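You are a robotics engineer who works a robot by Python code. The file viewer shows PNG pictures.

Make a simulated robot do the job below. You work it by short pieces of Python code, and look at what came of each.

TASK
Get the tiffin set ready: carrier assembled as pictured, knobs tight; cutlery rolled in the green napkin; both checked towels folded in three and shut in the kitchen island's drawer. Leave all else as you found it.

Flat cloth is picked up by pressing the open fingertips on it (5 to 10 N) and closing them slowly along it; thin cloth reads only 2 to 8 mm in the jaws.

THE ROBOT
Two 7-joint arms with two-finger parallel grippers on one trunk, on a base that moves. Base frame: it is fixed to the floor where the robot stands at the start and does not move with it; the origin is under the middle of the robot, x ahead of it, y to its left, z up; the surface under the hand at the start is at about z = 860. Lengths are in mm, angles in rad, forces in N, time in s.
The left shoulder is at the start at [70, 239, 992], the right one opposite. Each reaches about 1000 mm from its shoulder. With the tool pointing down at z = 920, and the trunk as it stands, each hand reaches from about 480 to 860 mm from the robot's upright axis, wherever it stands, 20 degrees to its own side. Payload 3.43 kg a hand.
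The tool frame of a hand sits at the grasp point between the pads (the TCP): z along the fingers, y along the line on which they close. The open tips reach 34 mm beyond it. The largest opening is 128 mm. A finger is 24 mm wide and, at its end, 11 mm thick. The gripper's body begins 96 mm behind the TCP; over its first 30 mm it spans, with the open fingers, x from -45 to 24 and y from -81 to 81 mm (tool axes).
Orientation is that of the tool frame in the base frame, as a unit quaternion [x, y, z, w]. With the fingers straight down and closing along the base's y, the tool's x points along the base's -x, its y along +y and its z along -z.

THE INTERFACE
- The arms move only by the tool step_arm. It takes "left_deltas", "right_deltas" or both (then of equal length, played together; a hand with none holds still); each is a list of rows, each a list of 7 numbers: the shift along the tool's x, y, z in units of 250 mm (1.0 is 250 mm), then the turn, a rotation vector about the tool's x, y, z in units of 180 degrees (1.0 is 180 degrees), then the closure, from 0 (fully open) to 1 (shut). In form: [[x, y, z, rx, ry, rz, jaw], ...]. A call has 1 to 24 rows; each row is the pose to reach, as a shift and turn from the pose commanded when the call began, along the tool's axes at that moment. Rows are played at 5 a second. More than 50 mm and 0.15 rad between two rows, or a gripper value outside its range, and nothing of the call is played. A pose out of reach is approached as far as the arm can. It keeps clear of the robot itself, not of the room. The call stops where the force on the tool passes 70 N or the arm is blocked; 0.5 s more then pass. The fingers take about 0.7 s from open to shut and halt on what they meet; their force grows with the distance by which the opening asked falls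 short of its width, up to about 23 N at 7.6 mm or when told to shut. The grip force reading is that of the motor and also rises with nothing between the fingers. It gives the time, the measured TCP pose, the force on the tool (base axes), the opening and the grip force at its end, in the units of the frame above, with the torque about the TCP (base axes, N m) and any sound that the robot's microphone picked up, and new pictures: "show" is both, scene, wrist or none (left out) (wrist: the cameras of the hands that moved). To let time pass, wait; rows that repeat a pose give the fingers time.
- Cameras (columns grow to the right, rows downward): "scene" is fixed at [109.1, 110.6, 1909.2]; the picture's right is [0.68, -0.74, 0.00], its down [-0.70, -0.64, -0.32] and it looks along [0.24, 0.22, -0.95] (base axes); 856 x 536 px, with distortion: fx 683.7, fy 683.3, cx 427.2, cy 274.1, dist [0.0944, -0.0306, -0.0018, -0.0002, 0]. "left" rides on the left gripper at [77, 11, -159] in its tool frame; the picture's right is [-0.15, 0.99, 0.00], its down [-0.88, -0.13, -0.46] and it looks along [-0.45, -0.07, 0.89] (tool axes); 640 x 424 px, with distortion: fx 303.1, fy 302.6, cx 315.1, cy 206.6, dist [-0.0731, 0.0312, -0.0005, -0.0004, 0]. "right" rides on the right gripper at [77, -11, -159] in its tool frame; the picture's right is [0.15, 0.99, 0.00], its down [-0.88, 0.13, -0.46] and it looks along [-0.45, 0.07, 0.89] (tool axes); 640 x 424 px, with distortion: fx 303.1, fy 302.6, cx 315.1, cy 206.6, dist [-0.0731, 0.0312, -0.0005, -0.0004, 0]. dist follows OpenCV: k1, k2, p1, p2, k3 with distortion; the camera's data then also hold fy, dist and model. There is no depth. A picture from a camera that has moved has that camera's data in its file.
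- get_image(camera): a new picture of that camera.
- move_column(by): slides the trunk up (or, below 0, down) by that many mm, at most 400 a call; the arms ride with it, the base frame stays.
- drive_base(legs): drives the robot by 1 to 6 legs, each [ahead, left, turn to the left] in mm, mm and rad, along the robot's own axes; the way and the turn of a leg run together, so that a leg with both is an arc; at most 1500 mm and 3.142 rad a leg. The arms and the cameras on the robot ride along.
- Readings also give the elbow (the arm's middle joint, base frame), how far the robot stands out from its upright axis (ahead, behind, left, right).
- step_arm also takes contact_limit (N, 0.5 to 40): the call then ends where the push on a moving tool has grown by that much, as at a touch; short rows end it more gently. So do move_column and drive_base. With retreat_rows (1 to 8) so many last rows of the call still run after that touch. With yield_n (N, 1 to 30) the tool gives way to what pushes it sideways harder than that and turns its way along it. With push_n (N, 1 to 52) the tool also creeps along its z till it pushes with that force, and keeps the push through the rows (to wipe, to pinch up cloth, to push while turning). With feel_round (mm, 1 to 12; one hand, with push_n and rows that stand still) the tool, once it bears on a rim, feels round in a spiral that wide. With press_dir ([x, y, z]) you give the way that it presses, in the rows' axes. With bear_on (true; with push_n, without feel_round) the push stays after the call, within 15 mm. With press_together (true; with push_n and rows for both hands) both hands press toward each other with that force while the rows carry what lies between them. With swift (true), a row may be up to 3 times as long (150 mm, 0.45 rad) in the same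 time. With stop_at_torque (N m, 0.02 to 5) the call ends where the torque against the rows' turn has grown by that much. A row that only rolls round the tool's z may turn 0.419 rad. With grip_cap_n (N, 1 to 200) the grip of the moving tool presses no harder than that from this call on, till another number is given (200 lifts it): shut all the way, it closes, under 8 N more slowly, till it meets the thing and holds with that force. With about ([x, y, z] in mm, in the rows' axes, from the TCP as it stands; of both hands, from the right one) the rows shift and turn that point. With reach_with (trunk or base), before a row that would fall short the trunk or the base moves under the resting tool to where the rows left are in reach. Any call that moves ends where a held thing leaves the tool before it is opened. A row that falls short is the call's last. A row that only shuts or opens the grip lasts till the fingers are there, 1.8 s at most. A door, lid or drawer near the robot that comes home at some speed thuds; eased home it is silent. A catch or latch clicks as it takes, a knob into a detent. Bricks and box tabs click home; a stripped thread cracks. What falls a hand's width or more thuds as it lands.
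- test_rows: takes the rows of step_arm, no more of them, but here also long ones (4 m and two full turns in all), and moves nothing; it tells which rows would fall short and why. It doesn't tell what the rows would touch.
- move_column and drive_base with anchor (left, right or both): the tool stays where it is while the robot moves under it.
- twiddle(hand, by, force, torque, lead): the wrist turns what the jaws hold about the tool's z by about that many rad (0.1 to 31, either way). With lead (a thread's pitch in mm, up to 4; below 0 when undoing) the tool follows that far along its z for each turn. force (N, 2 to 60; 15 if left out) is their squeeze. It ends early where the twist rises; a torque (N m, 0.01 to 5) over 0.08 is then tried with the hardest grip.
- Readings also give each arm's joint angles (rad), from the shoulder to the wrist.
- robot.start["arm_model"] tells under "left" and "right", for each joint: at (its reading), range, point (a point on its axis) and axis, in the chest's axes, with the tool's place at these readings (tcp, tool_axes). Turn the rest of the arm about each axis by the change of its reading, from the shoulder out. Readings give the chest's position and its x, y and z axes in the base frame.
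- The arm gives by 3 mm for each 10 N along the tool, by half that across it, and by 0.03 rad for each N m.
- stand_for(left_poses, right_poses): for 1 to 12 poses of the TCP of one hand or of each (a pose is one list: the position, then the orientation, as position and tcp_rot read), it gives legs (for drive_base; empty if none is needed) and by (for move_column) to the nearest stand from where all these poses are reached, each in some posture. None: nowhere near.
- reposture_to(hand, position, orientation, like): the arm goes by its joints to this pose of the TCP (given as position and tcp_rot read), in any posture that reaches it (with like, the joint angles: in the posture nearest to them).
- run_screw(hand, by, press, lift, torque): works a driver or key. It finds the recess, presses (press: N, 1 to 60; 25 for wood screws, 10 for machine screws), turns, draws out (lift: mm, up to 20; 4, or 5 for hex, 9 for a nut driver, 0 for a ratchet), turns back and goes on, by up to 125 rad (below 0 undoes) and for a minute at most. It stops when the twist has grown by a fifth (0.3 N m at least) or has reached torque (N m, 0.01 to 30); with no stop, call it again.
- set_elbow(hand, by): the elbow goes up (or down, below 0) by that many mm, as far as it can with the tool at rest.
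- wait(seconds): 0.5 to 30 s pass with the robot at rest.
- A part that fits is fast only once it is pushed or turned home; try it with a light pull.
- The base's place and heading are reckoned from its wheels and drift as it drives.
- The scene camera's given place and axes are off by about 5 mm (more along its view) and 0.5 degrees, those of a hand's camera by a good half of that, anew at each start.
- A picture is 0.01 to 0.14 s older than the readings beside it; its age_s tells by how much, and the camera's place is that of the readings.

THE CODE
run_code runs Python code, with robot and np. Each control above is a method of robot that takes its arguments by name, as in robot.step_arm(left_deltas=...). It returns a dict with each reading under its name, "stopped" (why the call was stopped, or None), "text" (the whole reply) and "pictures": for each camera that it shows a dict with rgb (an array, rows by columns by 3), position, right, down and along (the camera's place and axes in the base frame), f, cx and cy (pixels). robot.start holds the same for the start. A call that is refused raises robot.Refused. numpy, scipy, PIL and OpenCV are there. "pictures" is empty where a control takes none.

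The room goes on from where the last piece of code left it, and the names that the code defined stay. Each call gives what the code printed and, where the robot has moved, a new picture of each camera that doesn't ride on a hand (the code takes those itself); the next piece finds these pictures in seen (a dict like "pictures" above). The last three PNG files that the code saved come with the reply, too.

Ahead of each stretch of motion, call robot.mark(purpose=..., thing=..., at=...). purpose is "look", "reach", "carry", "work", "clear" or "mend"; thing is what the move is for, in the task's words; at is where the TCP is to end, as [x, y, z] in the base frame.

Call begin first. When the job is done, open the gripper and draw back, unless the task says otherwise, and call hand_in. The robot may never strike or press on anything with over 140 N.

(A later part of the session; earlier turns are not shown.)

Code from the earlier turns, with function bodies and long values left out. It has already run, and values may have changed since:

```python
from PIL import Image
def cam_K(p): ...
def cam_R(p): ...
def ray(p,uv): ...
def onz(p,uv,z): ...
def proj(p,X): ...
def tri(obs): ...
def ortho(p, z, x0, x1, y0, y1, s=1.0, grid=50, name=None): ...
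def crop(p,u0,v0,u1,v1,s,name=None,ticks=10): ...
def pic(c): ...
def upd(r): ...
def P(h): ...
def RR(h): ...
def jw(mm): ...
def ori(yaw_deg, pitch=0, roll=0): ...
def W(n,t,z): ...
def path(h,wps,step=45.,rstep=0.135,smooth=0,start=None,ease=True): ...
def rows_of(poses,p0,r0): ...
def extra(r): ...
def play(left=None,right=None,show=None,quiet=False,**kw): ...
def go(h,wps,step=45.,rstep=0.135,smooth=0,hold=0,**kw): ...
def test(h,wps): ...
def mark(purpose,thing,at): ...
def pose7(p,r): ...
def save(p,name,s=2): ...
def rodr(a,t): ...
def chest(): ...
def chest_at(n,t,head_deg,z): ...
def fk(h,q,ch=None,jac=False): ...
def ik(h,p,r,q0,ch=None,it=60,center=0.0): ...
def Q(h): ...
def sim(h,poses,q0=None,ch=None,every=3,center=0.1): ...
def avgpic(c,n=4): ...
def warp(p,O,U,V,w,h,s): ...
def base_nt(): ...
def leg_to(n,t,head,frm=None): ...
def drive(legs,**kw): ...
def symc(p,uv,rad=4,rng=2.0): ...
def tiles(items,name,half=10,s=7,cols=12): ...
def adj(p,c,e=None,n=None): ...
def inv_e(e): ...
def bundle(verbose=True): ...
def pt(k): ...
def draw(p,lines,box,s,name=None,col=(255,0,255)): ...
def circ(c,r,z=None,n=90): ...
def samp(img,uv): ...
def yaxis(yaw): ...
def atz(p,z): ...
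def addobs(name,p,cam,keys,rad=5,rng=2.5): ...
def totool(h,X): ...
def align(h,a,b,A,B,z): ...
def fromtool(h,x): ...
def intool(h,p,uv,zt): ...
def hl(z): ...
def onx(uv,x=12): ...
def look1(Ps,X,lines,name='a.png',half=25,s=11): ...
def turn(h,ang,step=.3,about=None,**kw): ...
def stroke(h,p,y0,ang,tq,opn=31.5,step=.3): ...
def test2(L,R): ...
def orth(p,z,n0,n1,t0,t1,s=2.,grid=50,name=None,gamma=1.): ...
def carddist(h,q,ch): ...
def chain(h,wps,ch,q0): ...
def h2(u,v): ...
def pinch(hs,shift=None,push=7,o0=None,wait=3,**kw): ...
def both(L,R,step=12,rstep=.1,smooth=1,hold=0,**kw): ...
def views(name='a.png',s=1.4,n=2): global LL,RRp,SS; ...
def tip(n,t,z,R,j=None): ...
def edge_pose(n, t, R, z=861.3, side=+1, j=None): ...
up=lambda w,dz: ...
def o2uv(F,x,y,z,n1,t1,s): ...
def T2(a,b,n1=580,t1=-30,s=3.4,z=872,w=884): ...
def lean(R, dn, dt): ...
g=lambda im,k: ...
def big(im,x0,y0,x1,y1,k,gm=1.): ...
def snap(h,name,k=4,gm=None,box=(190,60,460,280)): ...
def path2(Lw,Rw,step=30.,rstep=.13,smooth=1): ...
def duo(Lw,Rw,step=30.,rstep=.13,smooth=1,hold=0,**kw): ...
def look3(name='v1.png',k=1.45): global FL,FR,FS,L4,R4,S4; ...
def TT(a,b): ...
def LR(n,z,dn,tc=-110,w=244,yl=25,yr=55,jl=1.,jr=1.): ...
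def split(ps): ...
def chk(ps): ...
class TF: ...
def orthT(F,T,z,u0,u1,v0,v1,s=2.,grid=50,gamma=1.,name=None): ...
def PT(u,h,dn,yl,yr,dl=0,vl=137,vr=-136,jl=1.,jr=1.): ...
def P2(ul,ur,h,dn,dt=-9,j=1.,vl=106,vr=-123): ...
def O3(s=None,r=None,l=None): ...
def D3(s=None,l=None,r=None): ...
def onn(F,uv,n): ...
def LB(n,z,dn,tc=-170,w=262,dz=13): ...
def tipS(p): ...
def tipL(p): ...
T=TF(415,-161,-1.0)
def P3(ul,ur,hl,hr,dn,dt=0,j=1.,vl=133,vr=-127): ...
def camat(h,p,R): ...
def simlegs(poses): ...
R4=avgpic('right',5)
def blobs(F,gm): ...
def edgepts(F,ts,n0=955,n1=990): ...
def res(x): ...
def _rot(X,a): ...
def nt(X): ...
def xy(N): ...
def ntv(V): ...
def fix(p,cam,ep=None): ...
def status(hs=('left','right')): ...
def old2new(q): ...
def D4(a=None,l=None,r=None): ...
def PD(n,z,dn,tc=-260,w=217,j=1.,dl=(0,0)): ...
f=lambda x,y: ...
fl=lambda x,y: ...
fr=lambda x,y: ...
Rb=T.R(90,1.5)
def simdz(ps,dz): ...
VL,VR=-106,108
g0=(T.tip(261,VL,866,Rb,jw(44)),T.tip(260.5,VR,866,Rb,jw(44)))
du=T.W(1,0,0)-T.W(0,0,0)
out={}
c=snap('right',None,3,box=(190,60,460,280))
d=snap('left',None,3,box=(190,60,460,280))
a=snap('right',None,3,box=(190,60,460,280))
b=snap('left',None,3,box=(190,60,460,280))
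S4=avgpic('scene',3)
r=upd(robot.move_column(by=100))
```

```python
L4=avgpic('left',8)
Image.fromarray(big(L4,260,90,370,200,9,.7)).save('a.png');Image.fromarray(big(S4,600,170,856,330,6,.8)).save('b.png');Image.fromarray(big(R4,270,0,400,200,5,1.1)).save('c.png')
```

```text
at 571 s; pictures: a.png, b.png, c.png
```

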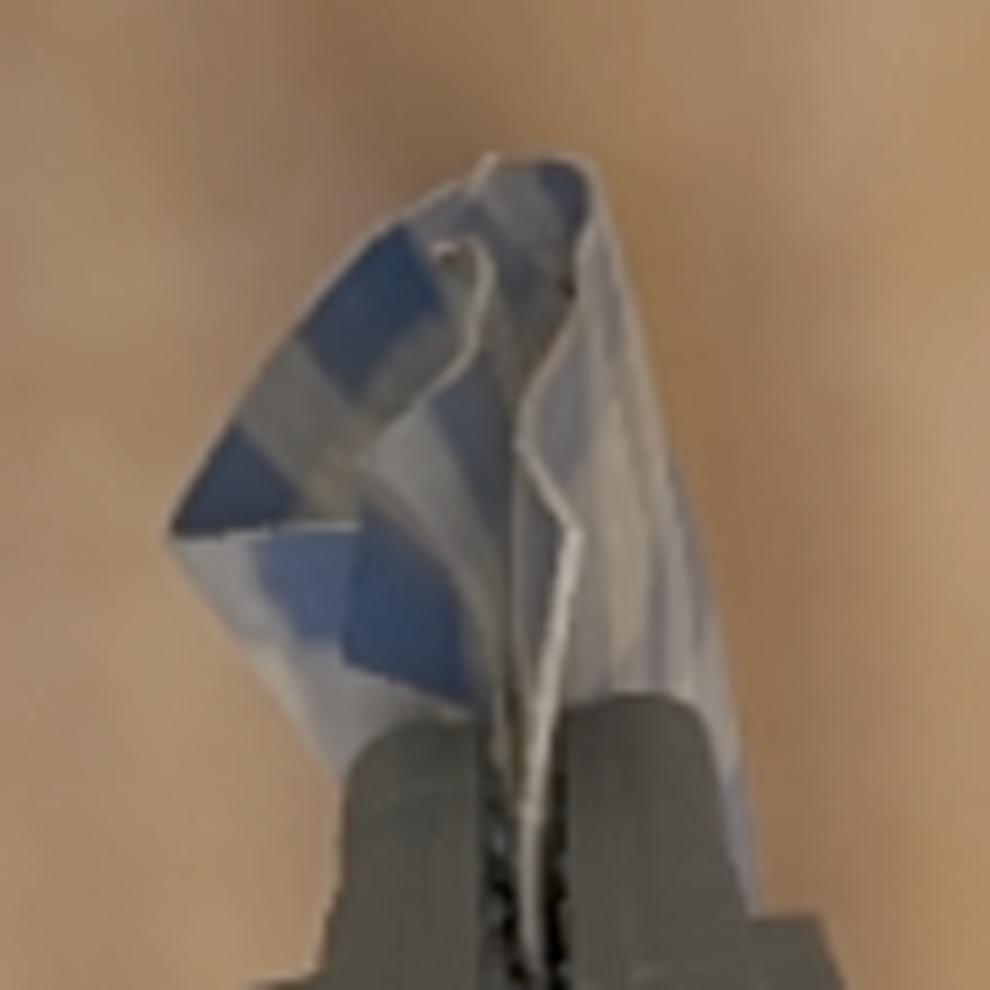

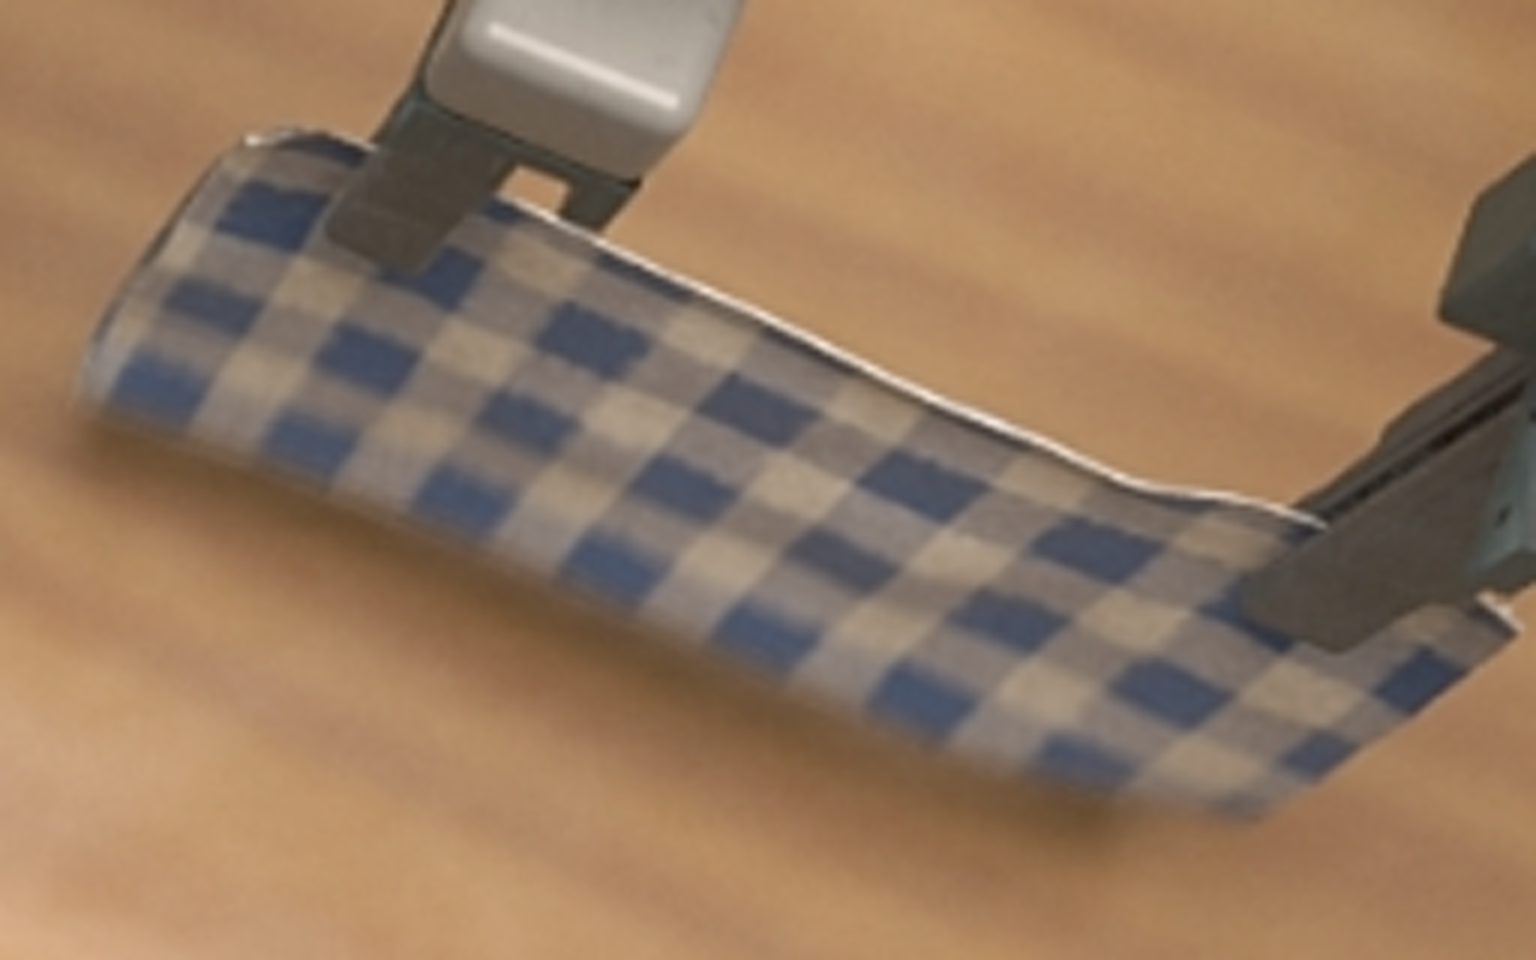

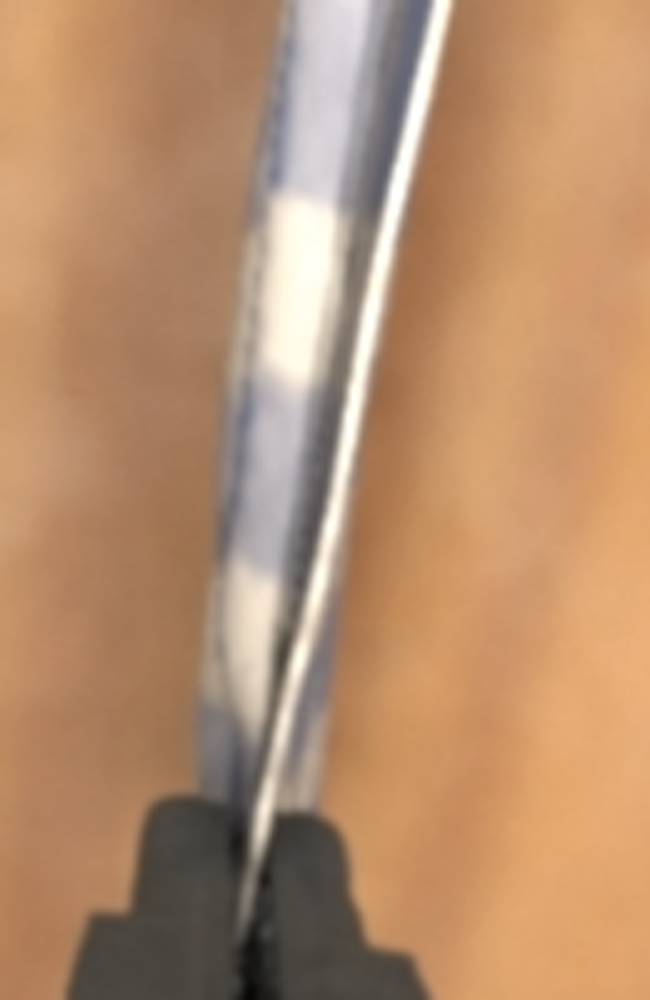

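```python
def PB(n,z,dn,tc=-250,**k): return PD(n,z,dn,tc=tc,w=213.5,**k)
ps=[PB(1060,998,2,tc=-245),PB(1108,930,3),PB(1108,840,3)]
chk(ps+[PB(1130,817,3),PB(1165,790,2),PB(1190,760,1),PB(1198,741,0),PB(1208,750,-10),PB(1195,860,-8)])
mark('carry','folded blue checked towel',PB(1198,741,0)[0][0])
r=duo(*split(ps),step=[28,24,18],smooth=2)
look3('v1.png')
```

```text
left [1061. -352. 1032.] [ 1.2   0.78 -1.73  2.38  1.05 -1.48  0.06] err 0.0 marg 0.13 card 597.0
left [1110. -357.  964.] [ 0.99  0.79 -1.77  2.39  0.78 -1.48  0.1 ] err 0.0 marg 0.12 card 607.0
left [1110. -357.  874.] [ 0.78  0.76 -1.71  2.19  0.63 -1.38 -0.02] err 0.0 marg 0.33 card 585.0
left [1132. -357.  851.] [ 0.68  0.76 -1.68  2.17  0.55 -1.38 -0.03] err 0.0 marg 0.35 card 592.0
left [1166. -357.  824.] [ 0.56  0.76 -1.66  2.14  0.47 -1.37 -0.04] err 0.0 marg 0.37 card 606.0
left [1191. -357.  794.] [ 0.47  0.75 -1.63  2.09  0.42 -1.34 -0.07] err 0.0 marg 0.43 card 617.0
left [1198. -357.  775.] [ 0.41  0.74 -1.59  2.03  0.41 -1.31 -0.11] err 0.0 marg 0.48 card 620.0
left [1202. -357.  783.] [ 0.44  0.72 -1.53  2.    0.66 -1.35 -0.22] err 0.0 marg 0.52 card 611.0
left [1190. -357.  894.] [ 0.59  0.79 -1.54  2.3   0.75 -1.54 -0.08] err 0.0 marg 0.22 card 621.0
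right [1061. -138. 1032.] [ 1.33  0.34 -1.86  2.23 -2.01  1.44  0.4 ] err 0.0 marg 0.29 card 354.0
right [1110. -143.  964.] [ 1.18  0.29 -1.96  2.22 -2.23  1.47  0.5 ] err 0.0 marg 0.29 card 335.0
right [1110. -143.  874.] [ 1.    0.31 -1.98  2.04 -2.39  1.39  0.38] err 0.0 marg 0.48 card 336.0
right [1132. -143.  851.] [ 0.92  0.31 -1.98  2.02 -2.46  1.4   0.38] err 0.0 marg 0.41 card 340.0
right [1166. -143.  824.] [ 0.84  0.3  -1.99  1.99 -2.53  1.41  0.4 ] err 0.0 marg 0.34 card 347.0
right [1191. -143.  794.] [ 0.76  0.3  -2.    1.94 -2.58  1.38  0.38] err 0.0 marg 0.28 card 355.0
right [1198. -143.  775.] [ 0.72  0.3  -1.99  1.89 -2.59  1.35  0.35] err 0.0 marg 0.27 card 361.0
right [1202. -143.  783.] [ 0.73  0.32 -1.9   1.85 -2.37  1.31  0.2 ] err 0.0 marg 0.5 card 361.0
right [1190. -143.  894.] [ 0.89  0.33 -1.89  2.14 -2.27  1.48  0.37] err 0.0 marg 0.38 card 343.0
every row is in reach
  >> left joints allow a turn about the tool's z of: [3.142, -3.316] | right joints allow a turn about the tool's z of: [3.142, -3.142]
  >> left joints allow a turn about the tool's z of: [3.491, -4.538] | right joints allow a turn about the tool's z of: [3.316, -3.84]
left nt [1110.8 -355.8  875.6] ypr [90.3  0.2  2.8] F [-0.  -0.1  0.1] T [0.13, 0.03, 0.0] open 4.2 grip 3.8 q [0.949, 0.723, -1.93, 2.19, 0.654, -1.304, 0.119] elb [1116. -671. 1229.]
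right nt [1111.  -141.6  875.8] ypr [90.  -0.3  3. ] F [-0.  -0.1 -0.3] T [-0.1, -0.06, 0.02] open 3.4 grip 9.1 q [0.937, 0.335, -1.899, 2.046, -2.407, 1.452, 0.321] elb [1046.  179. 1183.]
at 580 s; pictures: scene, v1.png
```

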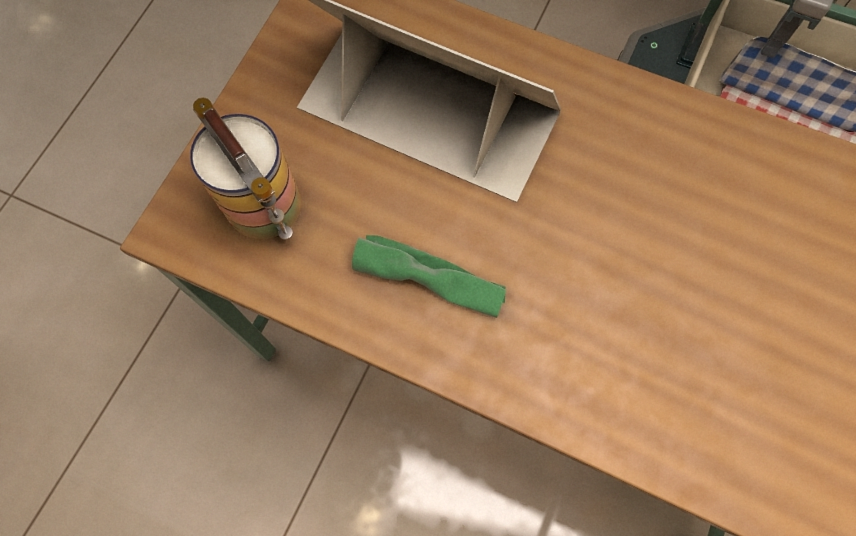

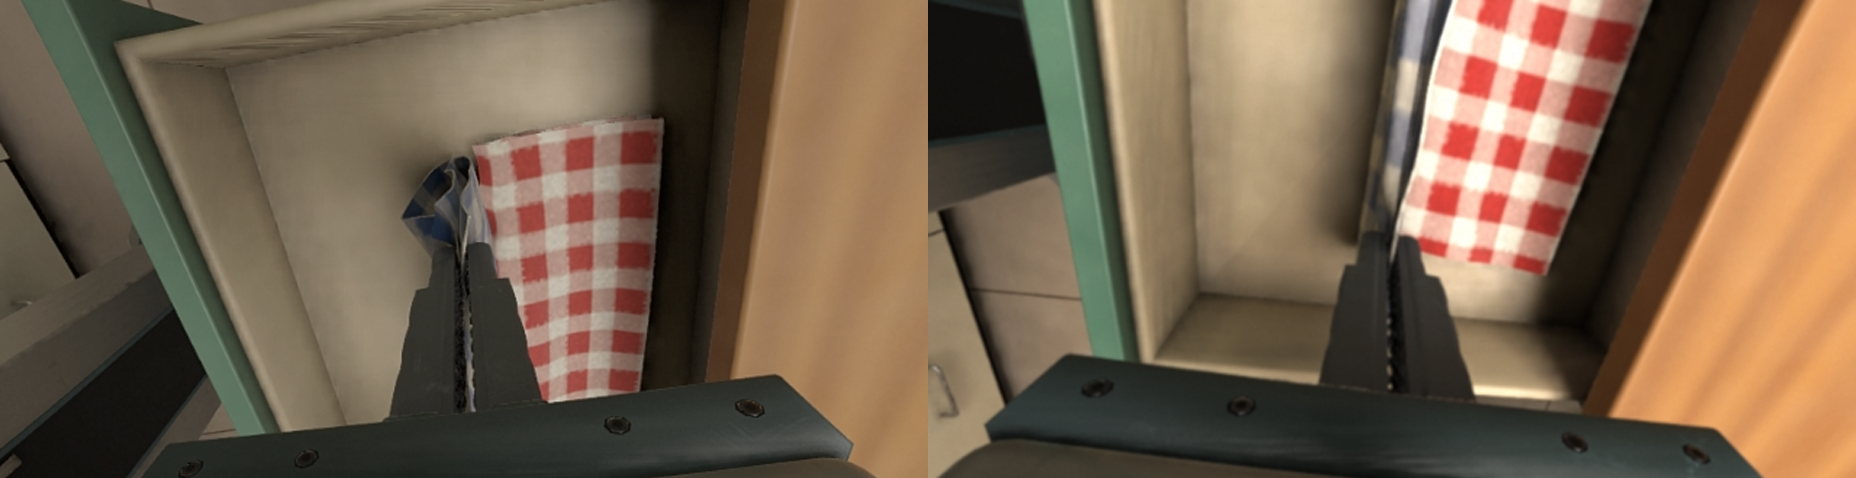

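```python
L4=avgpic('left',6);R4=avgpic('right',6);S4=avgpic('scene',4);FS=fix(S4,'scene');FL=fix(L4,'left');FR=fix(R4,'right')
A=orth(FL,738,1050,1180,-420,-270,5.,gamma=.7);B=orth(FR,738,1050,1180,-270,-80,5.,gamma=.9)
Image.fromarray(np.hstack([np.asarray(B),np.asarray(A)])).save('a.png')
Image.fromarray(big(S4,690,10,856,150,7,.8)).save('b.png')
```

```text
at 580 s; pictures: a.png, b.png
```

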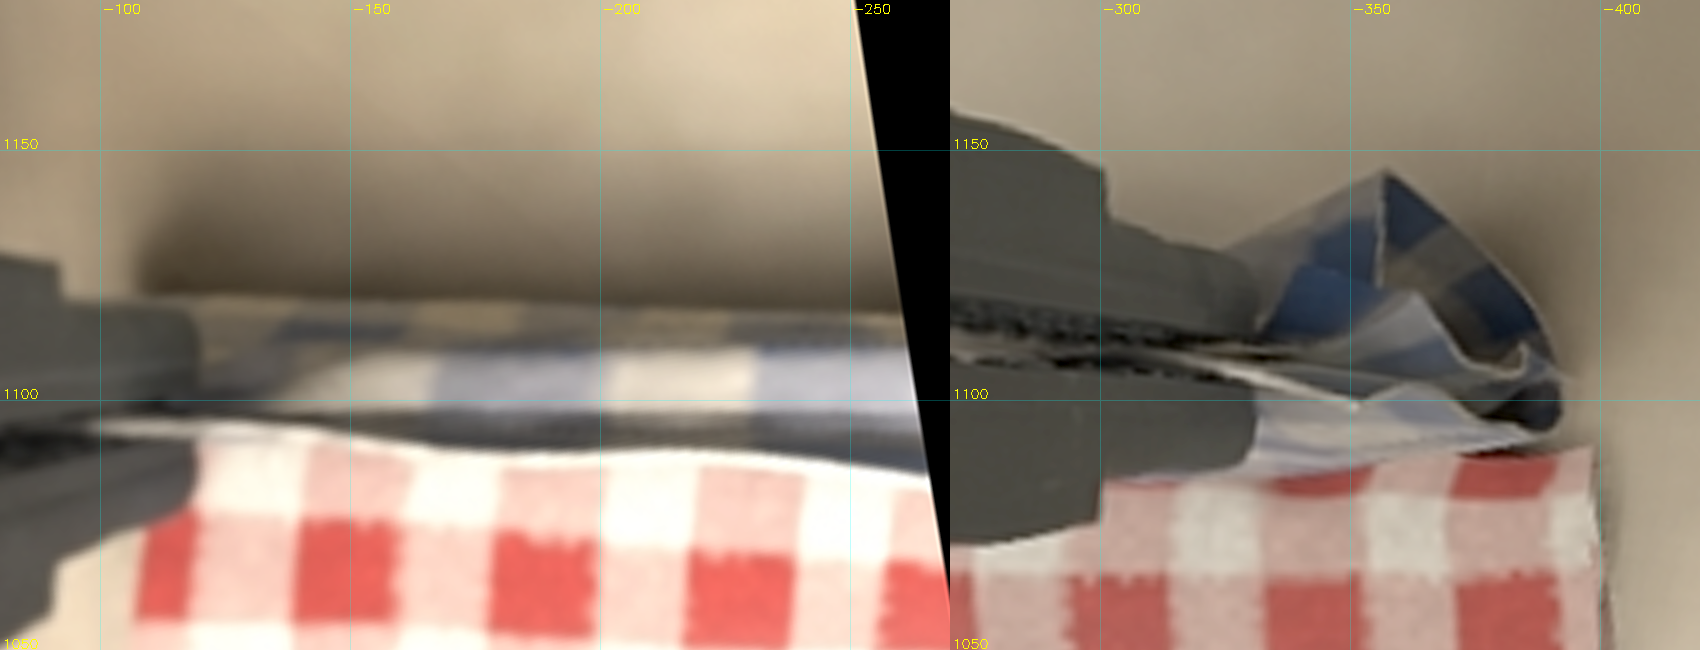

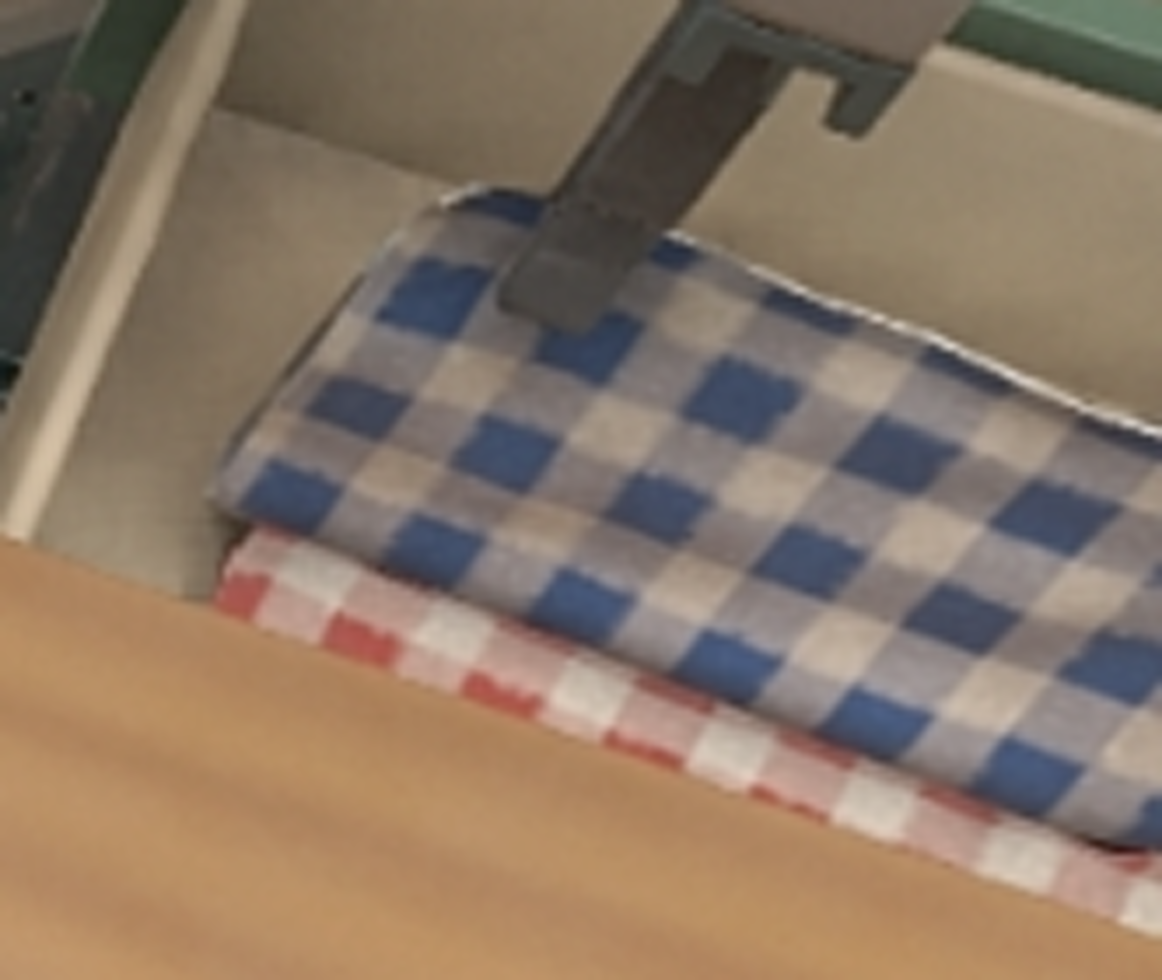

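```python
ps=[PB(1102,831,5),PB(1126,817,4),PB(1146,782,3,dl=(-2,0))]
r=duo(*split(ps),step=10,rstep=.07,smooth=1,contact_limit=10)
look3('v1.png')
A=orth(FL,733,1050,1250,-420,-270,4.,gamma=.7);B=orth(FR,733,1050,1250,-270,-80,4.,gamma=.9)
Image.fromarray(np.hstack([np.asarray(B),np.asarray(A)])).save('a.png')
```

```text
>> left joints allow a turn about the tool's z of: [3.665, -4.538] | right joints allow a turn about the tool's z of: [3.316, -3.84]
left nt [1146.  -356.7  815.7] ypr [89.8 -0.1  3.5] F [-0.5 -0.3  0.4] T [0.09, -0.08, -0.01] open 4.2 grip 4.1 q [0.817, 0.703, -1.963, 2.098, 0.496, -1.239, 0.141] elb [1143. -665. 1190.]
right nt [1147.5 -142.9  816.1] ypr [90.2  0.4  3. ] F [0.1 0.4 0.1] T [-0.13, -0.03, 0.01] open 3.4 grip 9.4 q [0.822, 0.321, -1.957, 1.957, -2.543, 1.382, 0.335] elb [1078.  174. 1144.]
at 584 s; pictures: scene, v1.png, a.png
```

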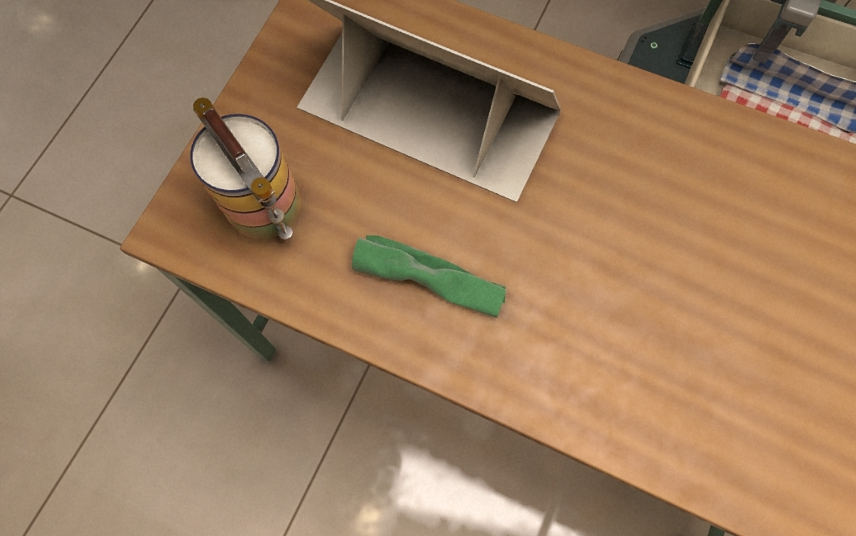

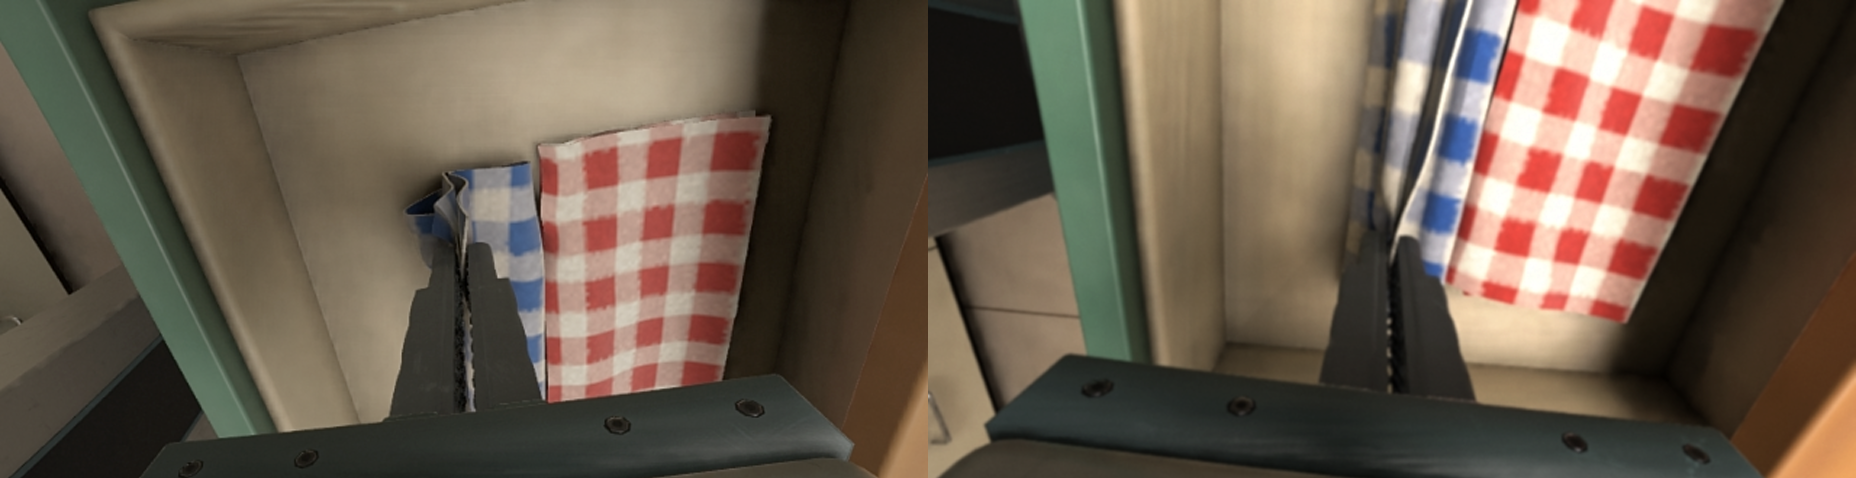

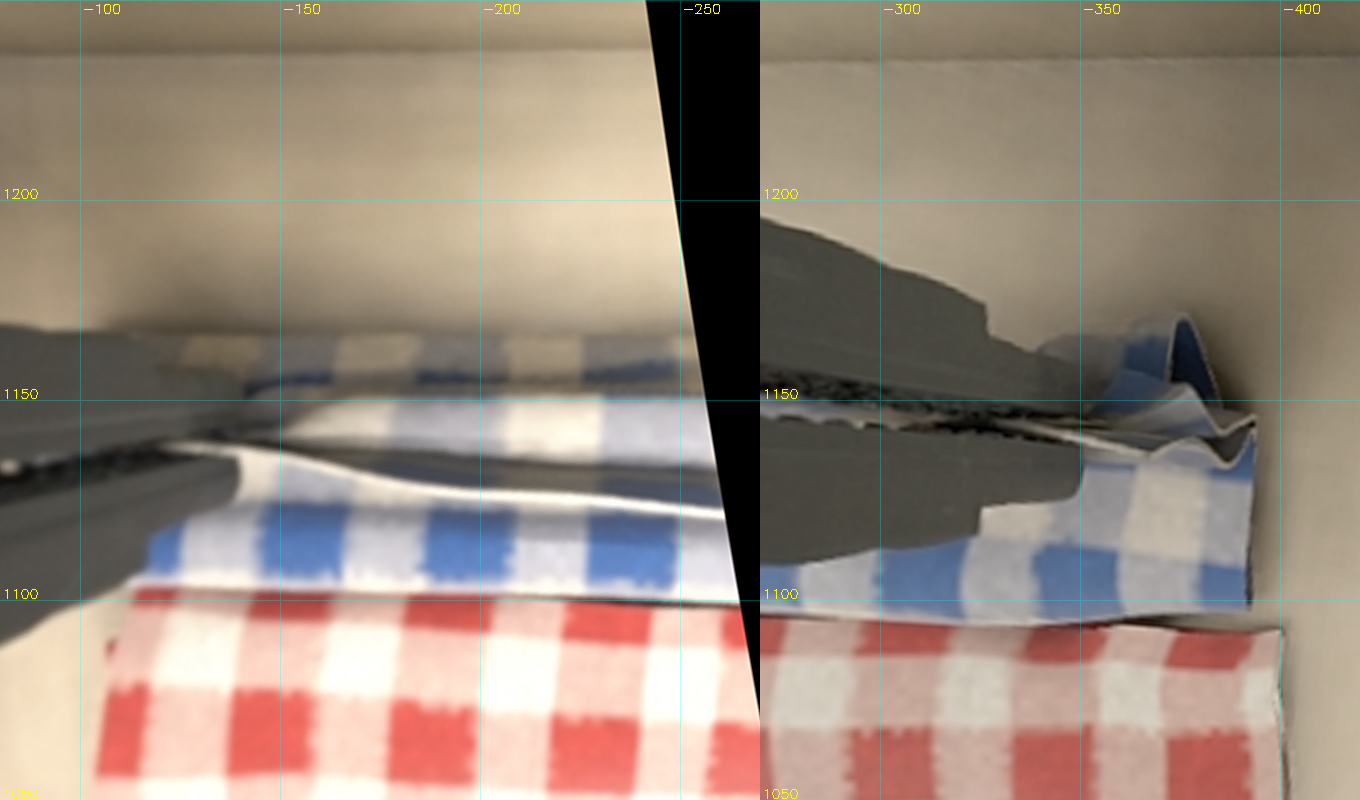

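```python
ps=[PB(1178,756,2,dl=(-4,0)),PB(1197,741,1,dl=(-5,0))]
r=duo(*split(ps),step=10,rstep=.07,smooth=1,contact_limit=8)
look3('v1.png')
A=orth(FL,733,1050,1250,-420,-270,4.,gamma=.7);B=orth(FR,733,1050,1250,-270,-80,4.,gamma=.9)
Image.fromarray(np.hstack([np.asarray(B),np.asarray(A)])).save('a.png')
```

```text
>> left joints allow a turn about the tool's z of: [3.665, -4.538] | right joints allow a turn about the tool's z of: [3.142, -3.84]
left nt [1191.9 -356.8  775. ] ypr [90.2  0.1  0.7] F [ 0.1 -0.5 -0.3] T [0.13, 0.04, -0.01] open 4.0 grip 4.1 q [0.728, 0.675, -1.998, 2.026, 0.443, -1.196, 0.176] elb [1162. -655. 1165.]
right nt [1198.2 -143.6  775.5] ypr [90.2 -0.1  0.8] F [-0.5  0.   0.1] T [-0.05, -0.14, 0.0] open 3.4 grip 9.9 q [0.73, 0.293, -2.007, 1.892, -2.601, 1.347, 0.367] elb [1105.  163. 1116.]
at 587 s; pictures: scene, v1.png, a.png
```

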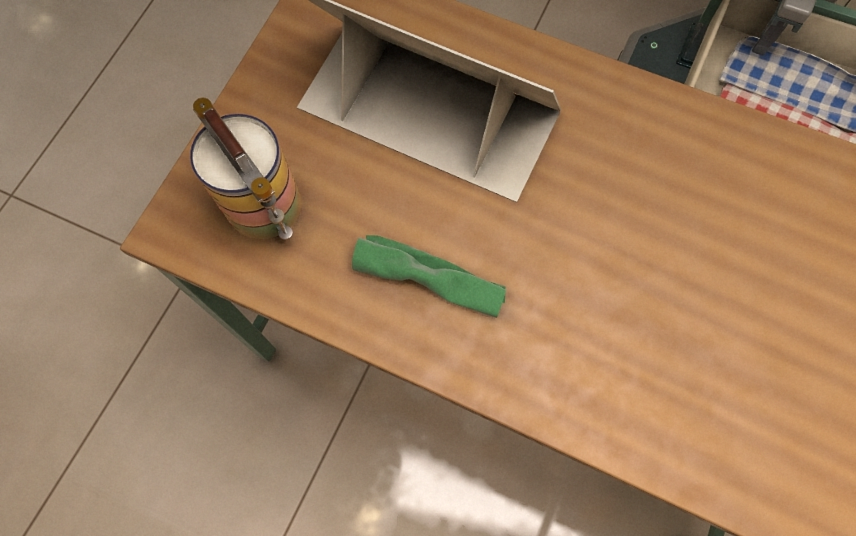

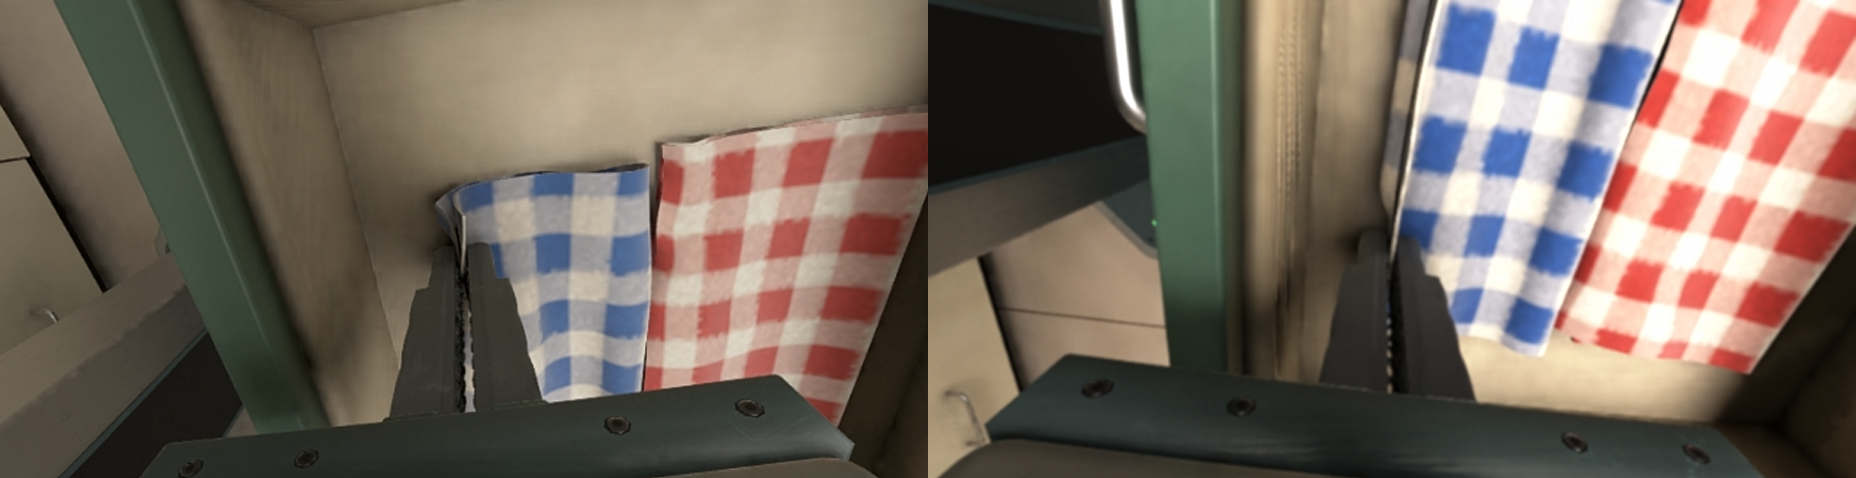

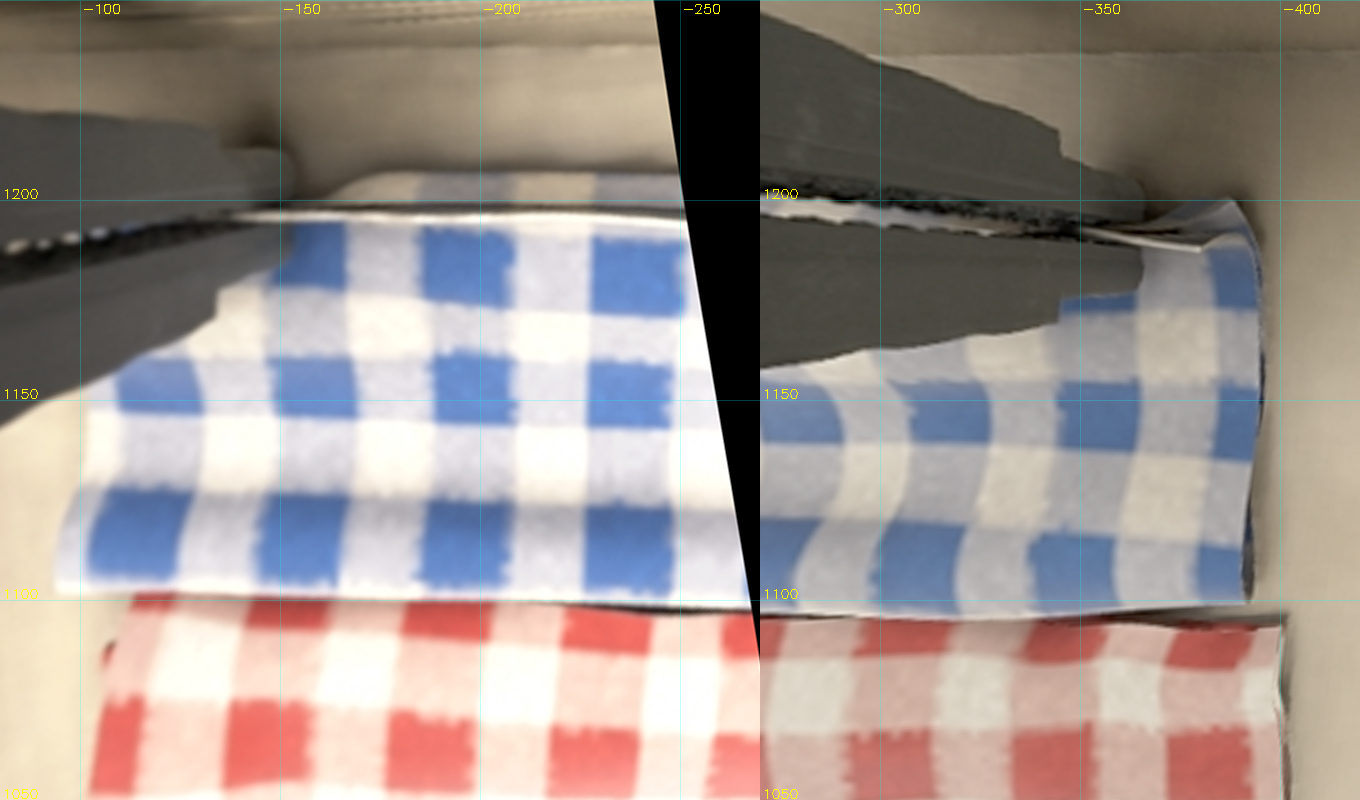

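```python
ps=[PB(1202,741,-1,dl=(-4,0),j=1.),PB(1206,741,-4,dl=(-3,0),j=jw(16)),PB(1214,748,-9,dl=(-1,0),j=jw(17)),PB(1210,785,-8,j=jw(17)),PB(1200,825,-5,j=jw(22))]
mark('clear','folded blue checked towel',ps[-1][1][0])
r=duo(*split(ps),step=[5,2,6,14,20],rstep=.06,smooth=1,contact_limit=10)
look3('v1.png')
A=orth(FL,733,1050,1250,-420,-270,4.,gamma=.7);B=orth(FR,733,1050,1250,-270,-80,4.,gamma=.9)
Image.fromarray(np.hstack([np.asarray(B),np.asarray(A)])).save('a.png')
```

```text
>> left joints allow a turn about the tool's z of: [3.665, -4.538] | right joints allow a turn about the tool's z of: [3.316, -3.84]
left nt [1196.4 -357.   858.4] ypr [89.9 -0.3 -5. ] F [-0.1 -0.3 -1.5] T [0.07, 0.0, -0.01] open 22.2 grip 0.0 q [0.859, 0.73, -1.979, 2.238, 0.654, -1.3, 0.157] elb [1138. -674. 1205.]
right nt [1196.8 -143.2  858.3] ypr [89.5 -0.3 -5. ] F [-0.7  0.6 -0.6] T [-0.08, -0.15, -0.02] open 22.6 grip 0.0 q [0.84, 0.319, -1.936, 2.084, -2.391, 1.454, 0.389] elb [1072.  172. 1150.]
at 592 s; pictures: scene, v1.png, a.png
```

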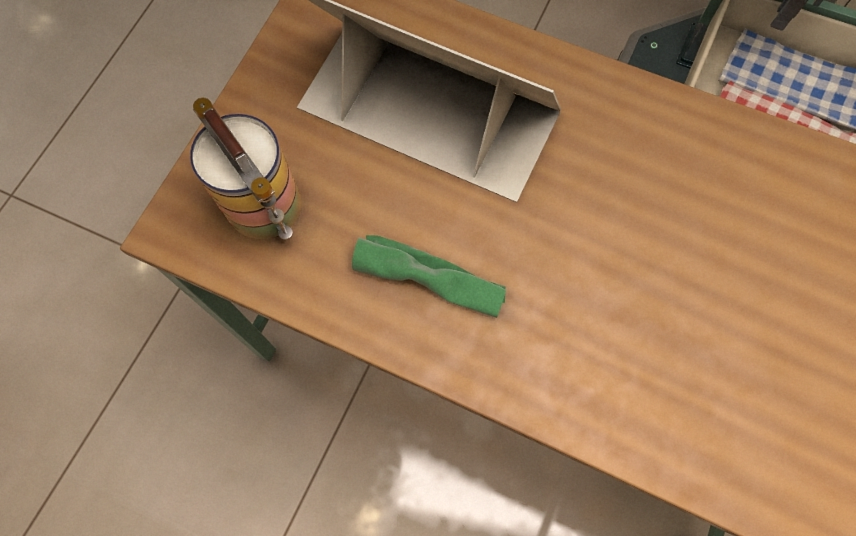

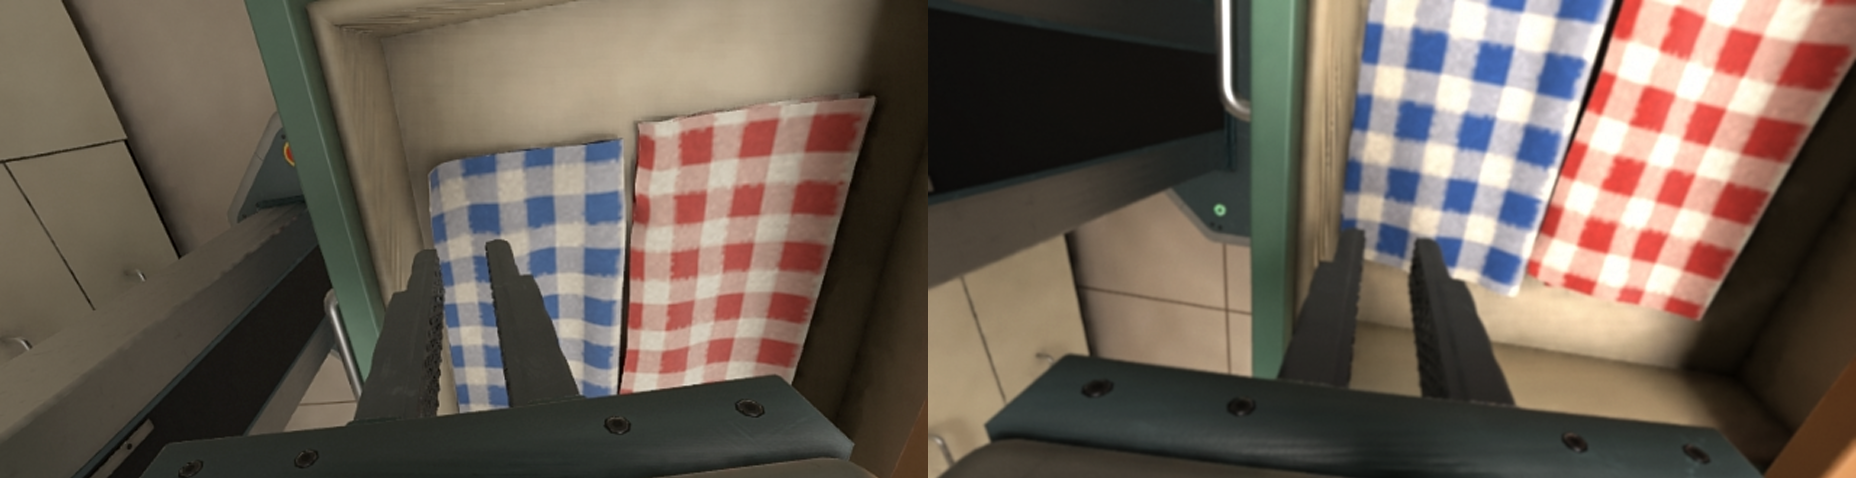

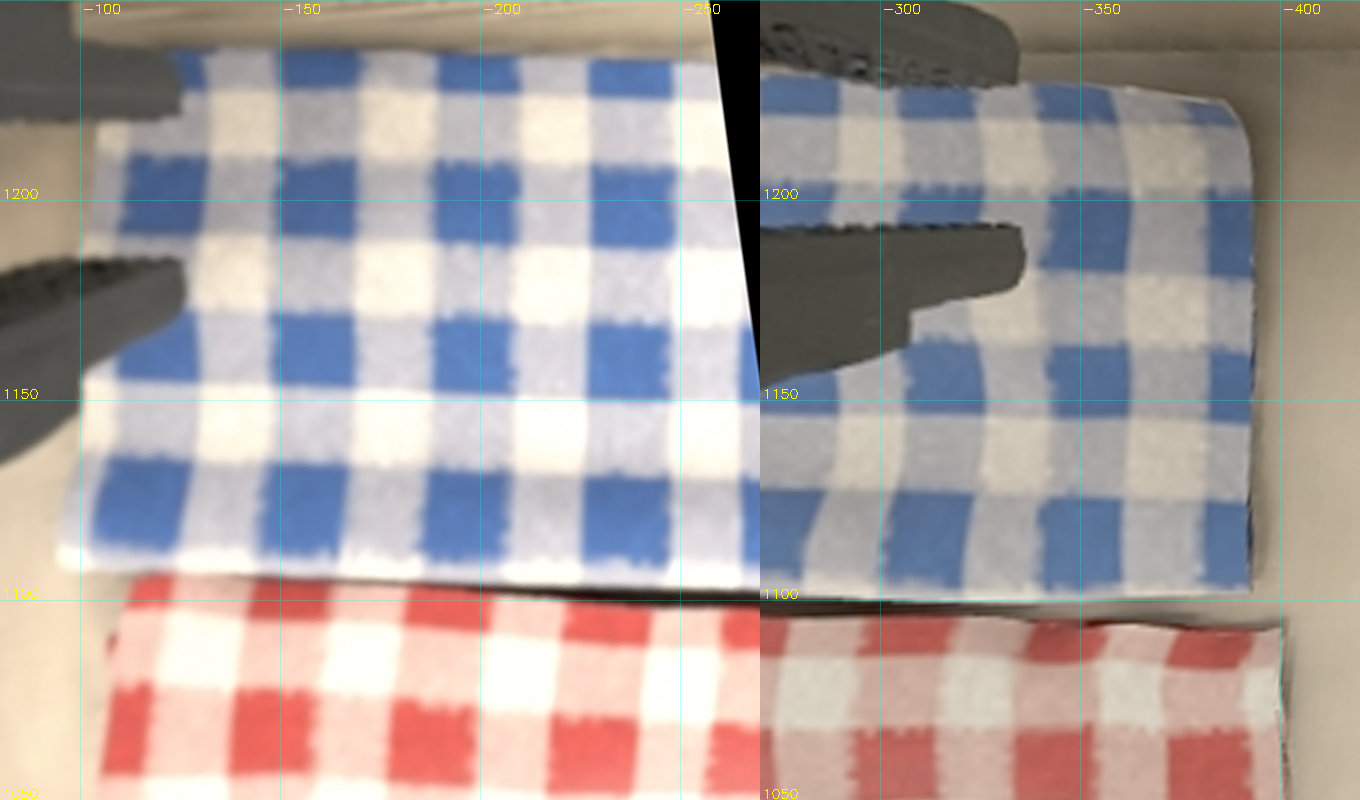

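```python
L4=avgpic('left',10);FL=fix(L4,'left');R4=avgpic('right',6);FR=fix(R4,'right')
Image.fromarray(np.vstack([big(L4,280,75,450,165,10,.7),big(L4,435,45,605,115,10,.7)])).save('a.png')
Image.fromarray(np.hstack([big(L4,200,170,290,300,6,.7),big(R4,170,0,260,130,6,.8)])).save('b.png')
S4=avgpic('scene',6);Image.fromarray(big(S4,690,0,856,150,7,.8)).save('c.png')
```

```text
at 592 s; pictures: a.png, b.png, c.png
```

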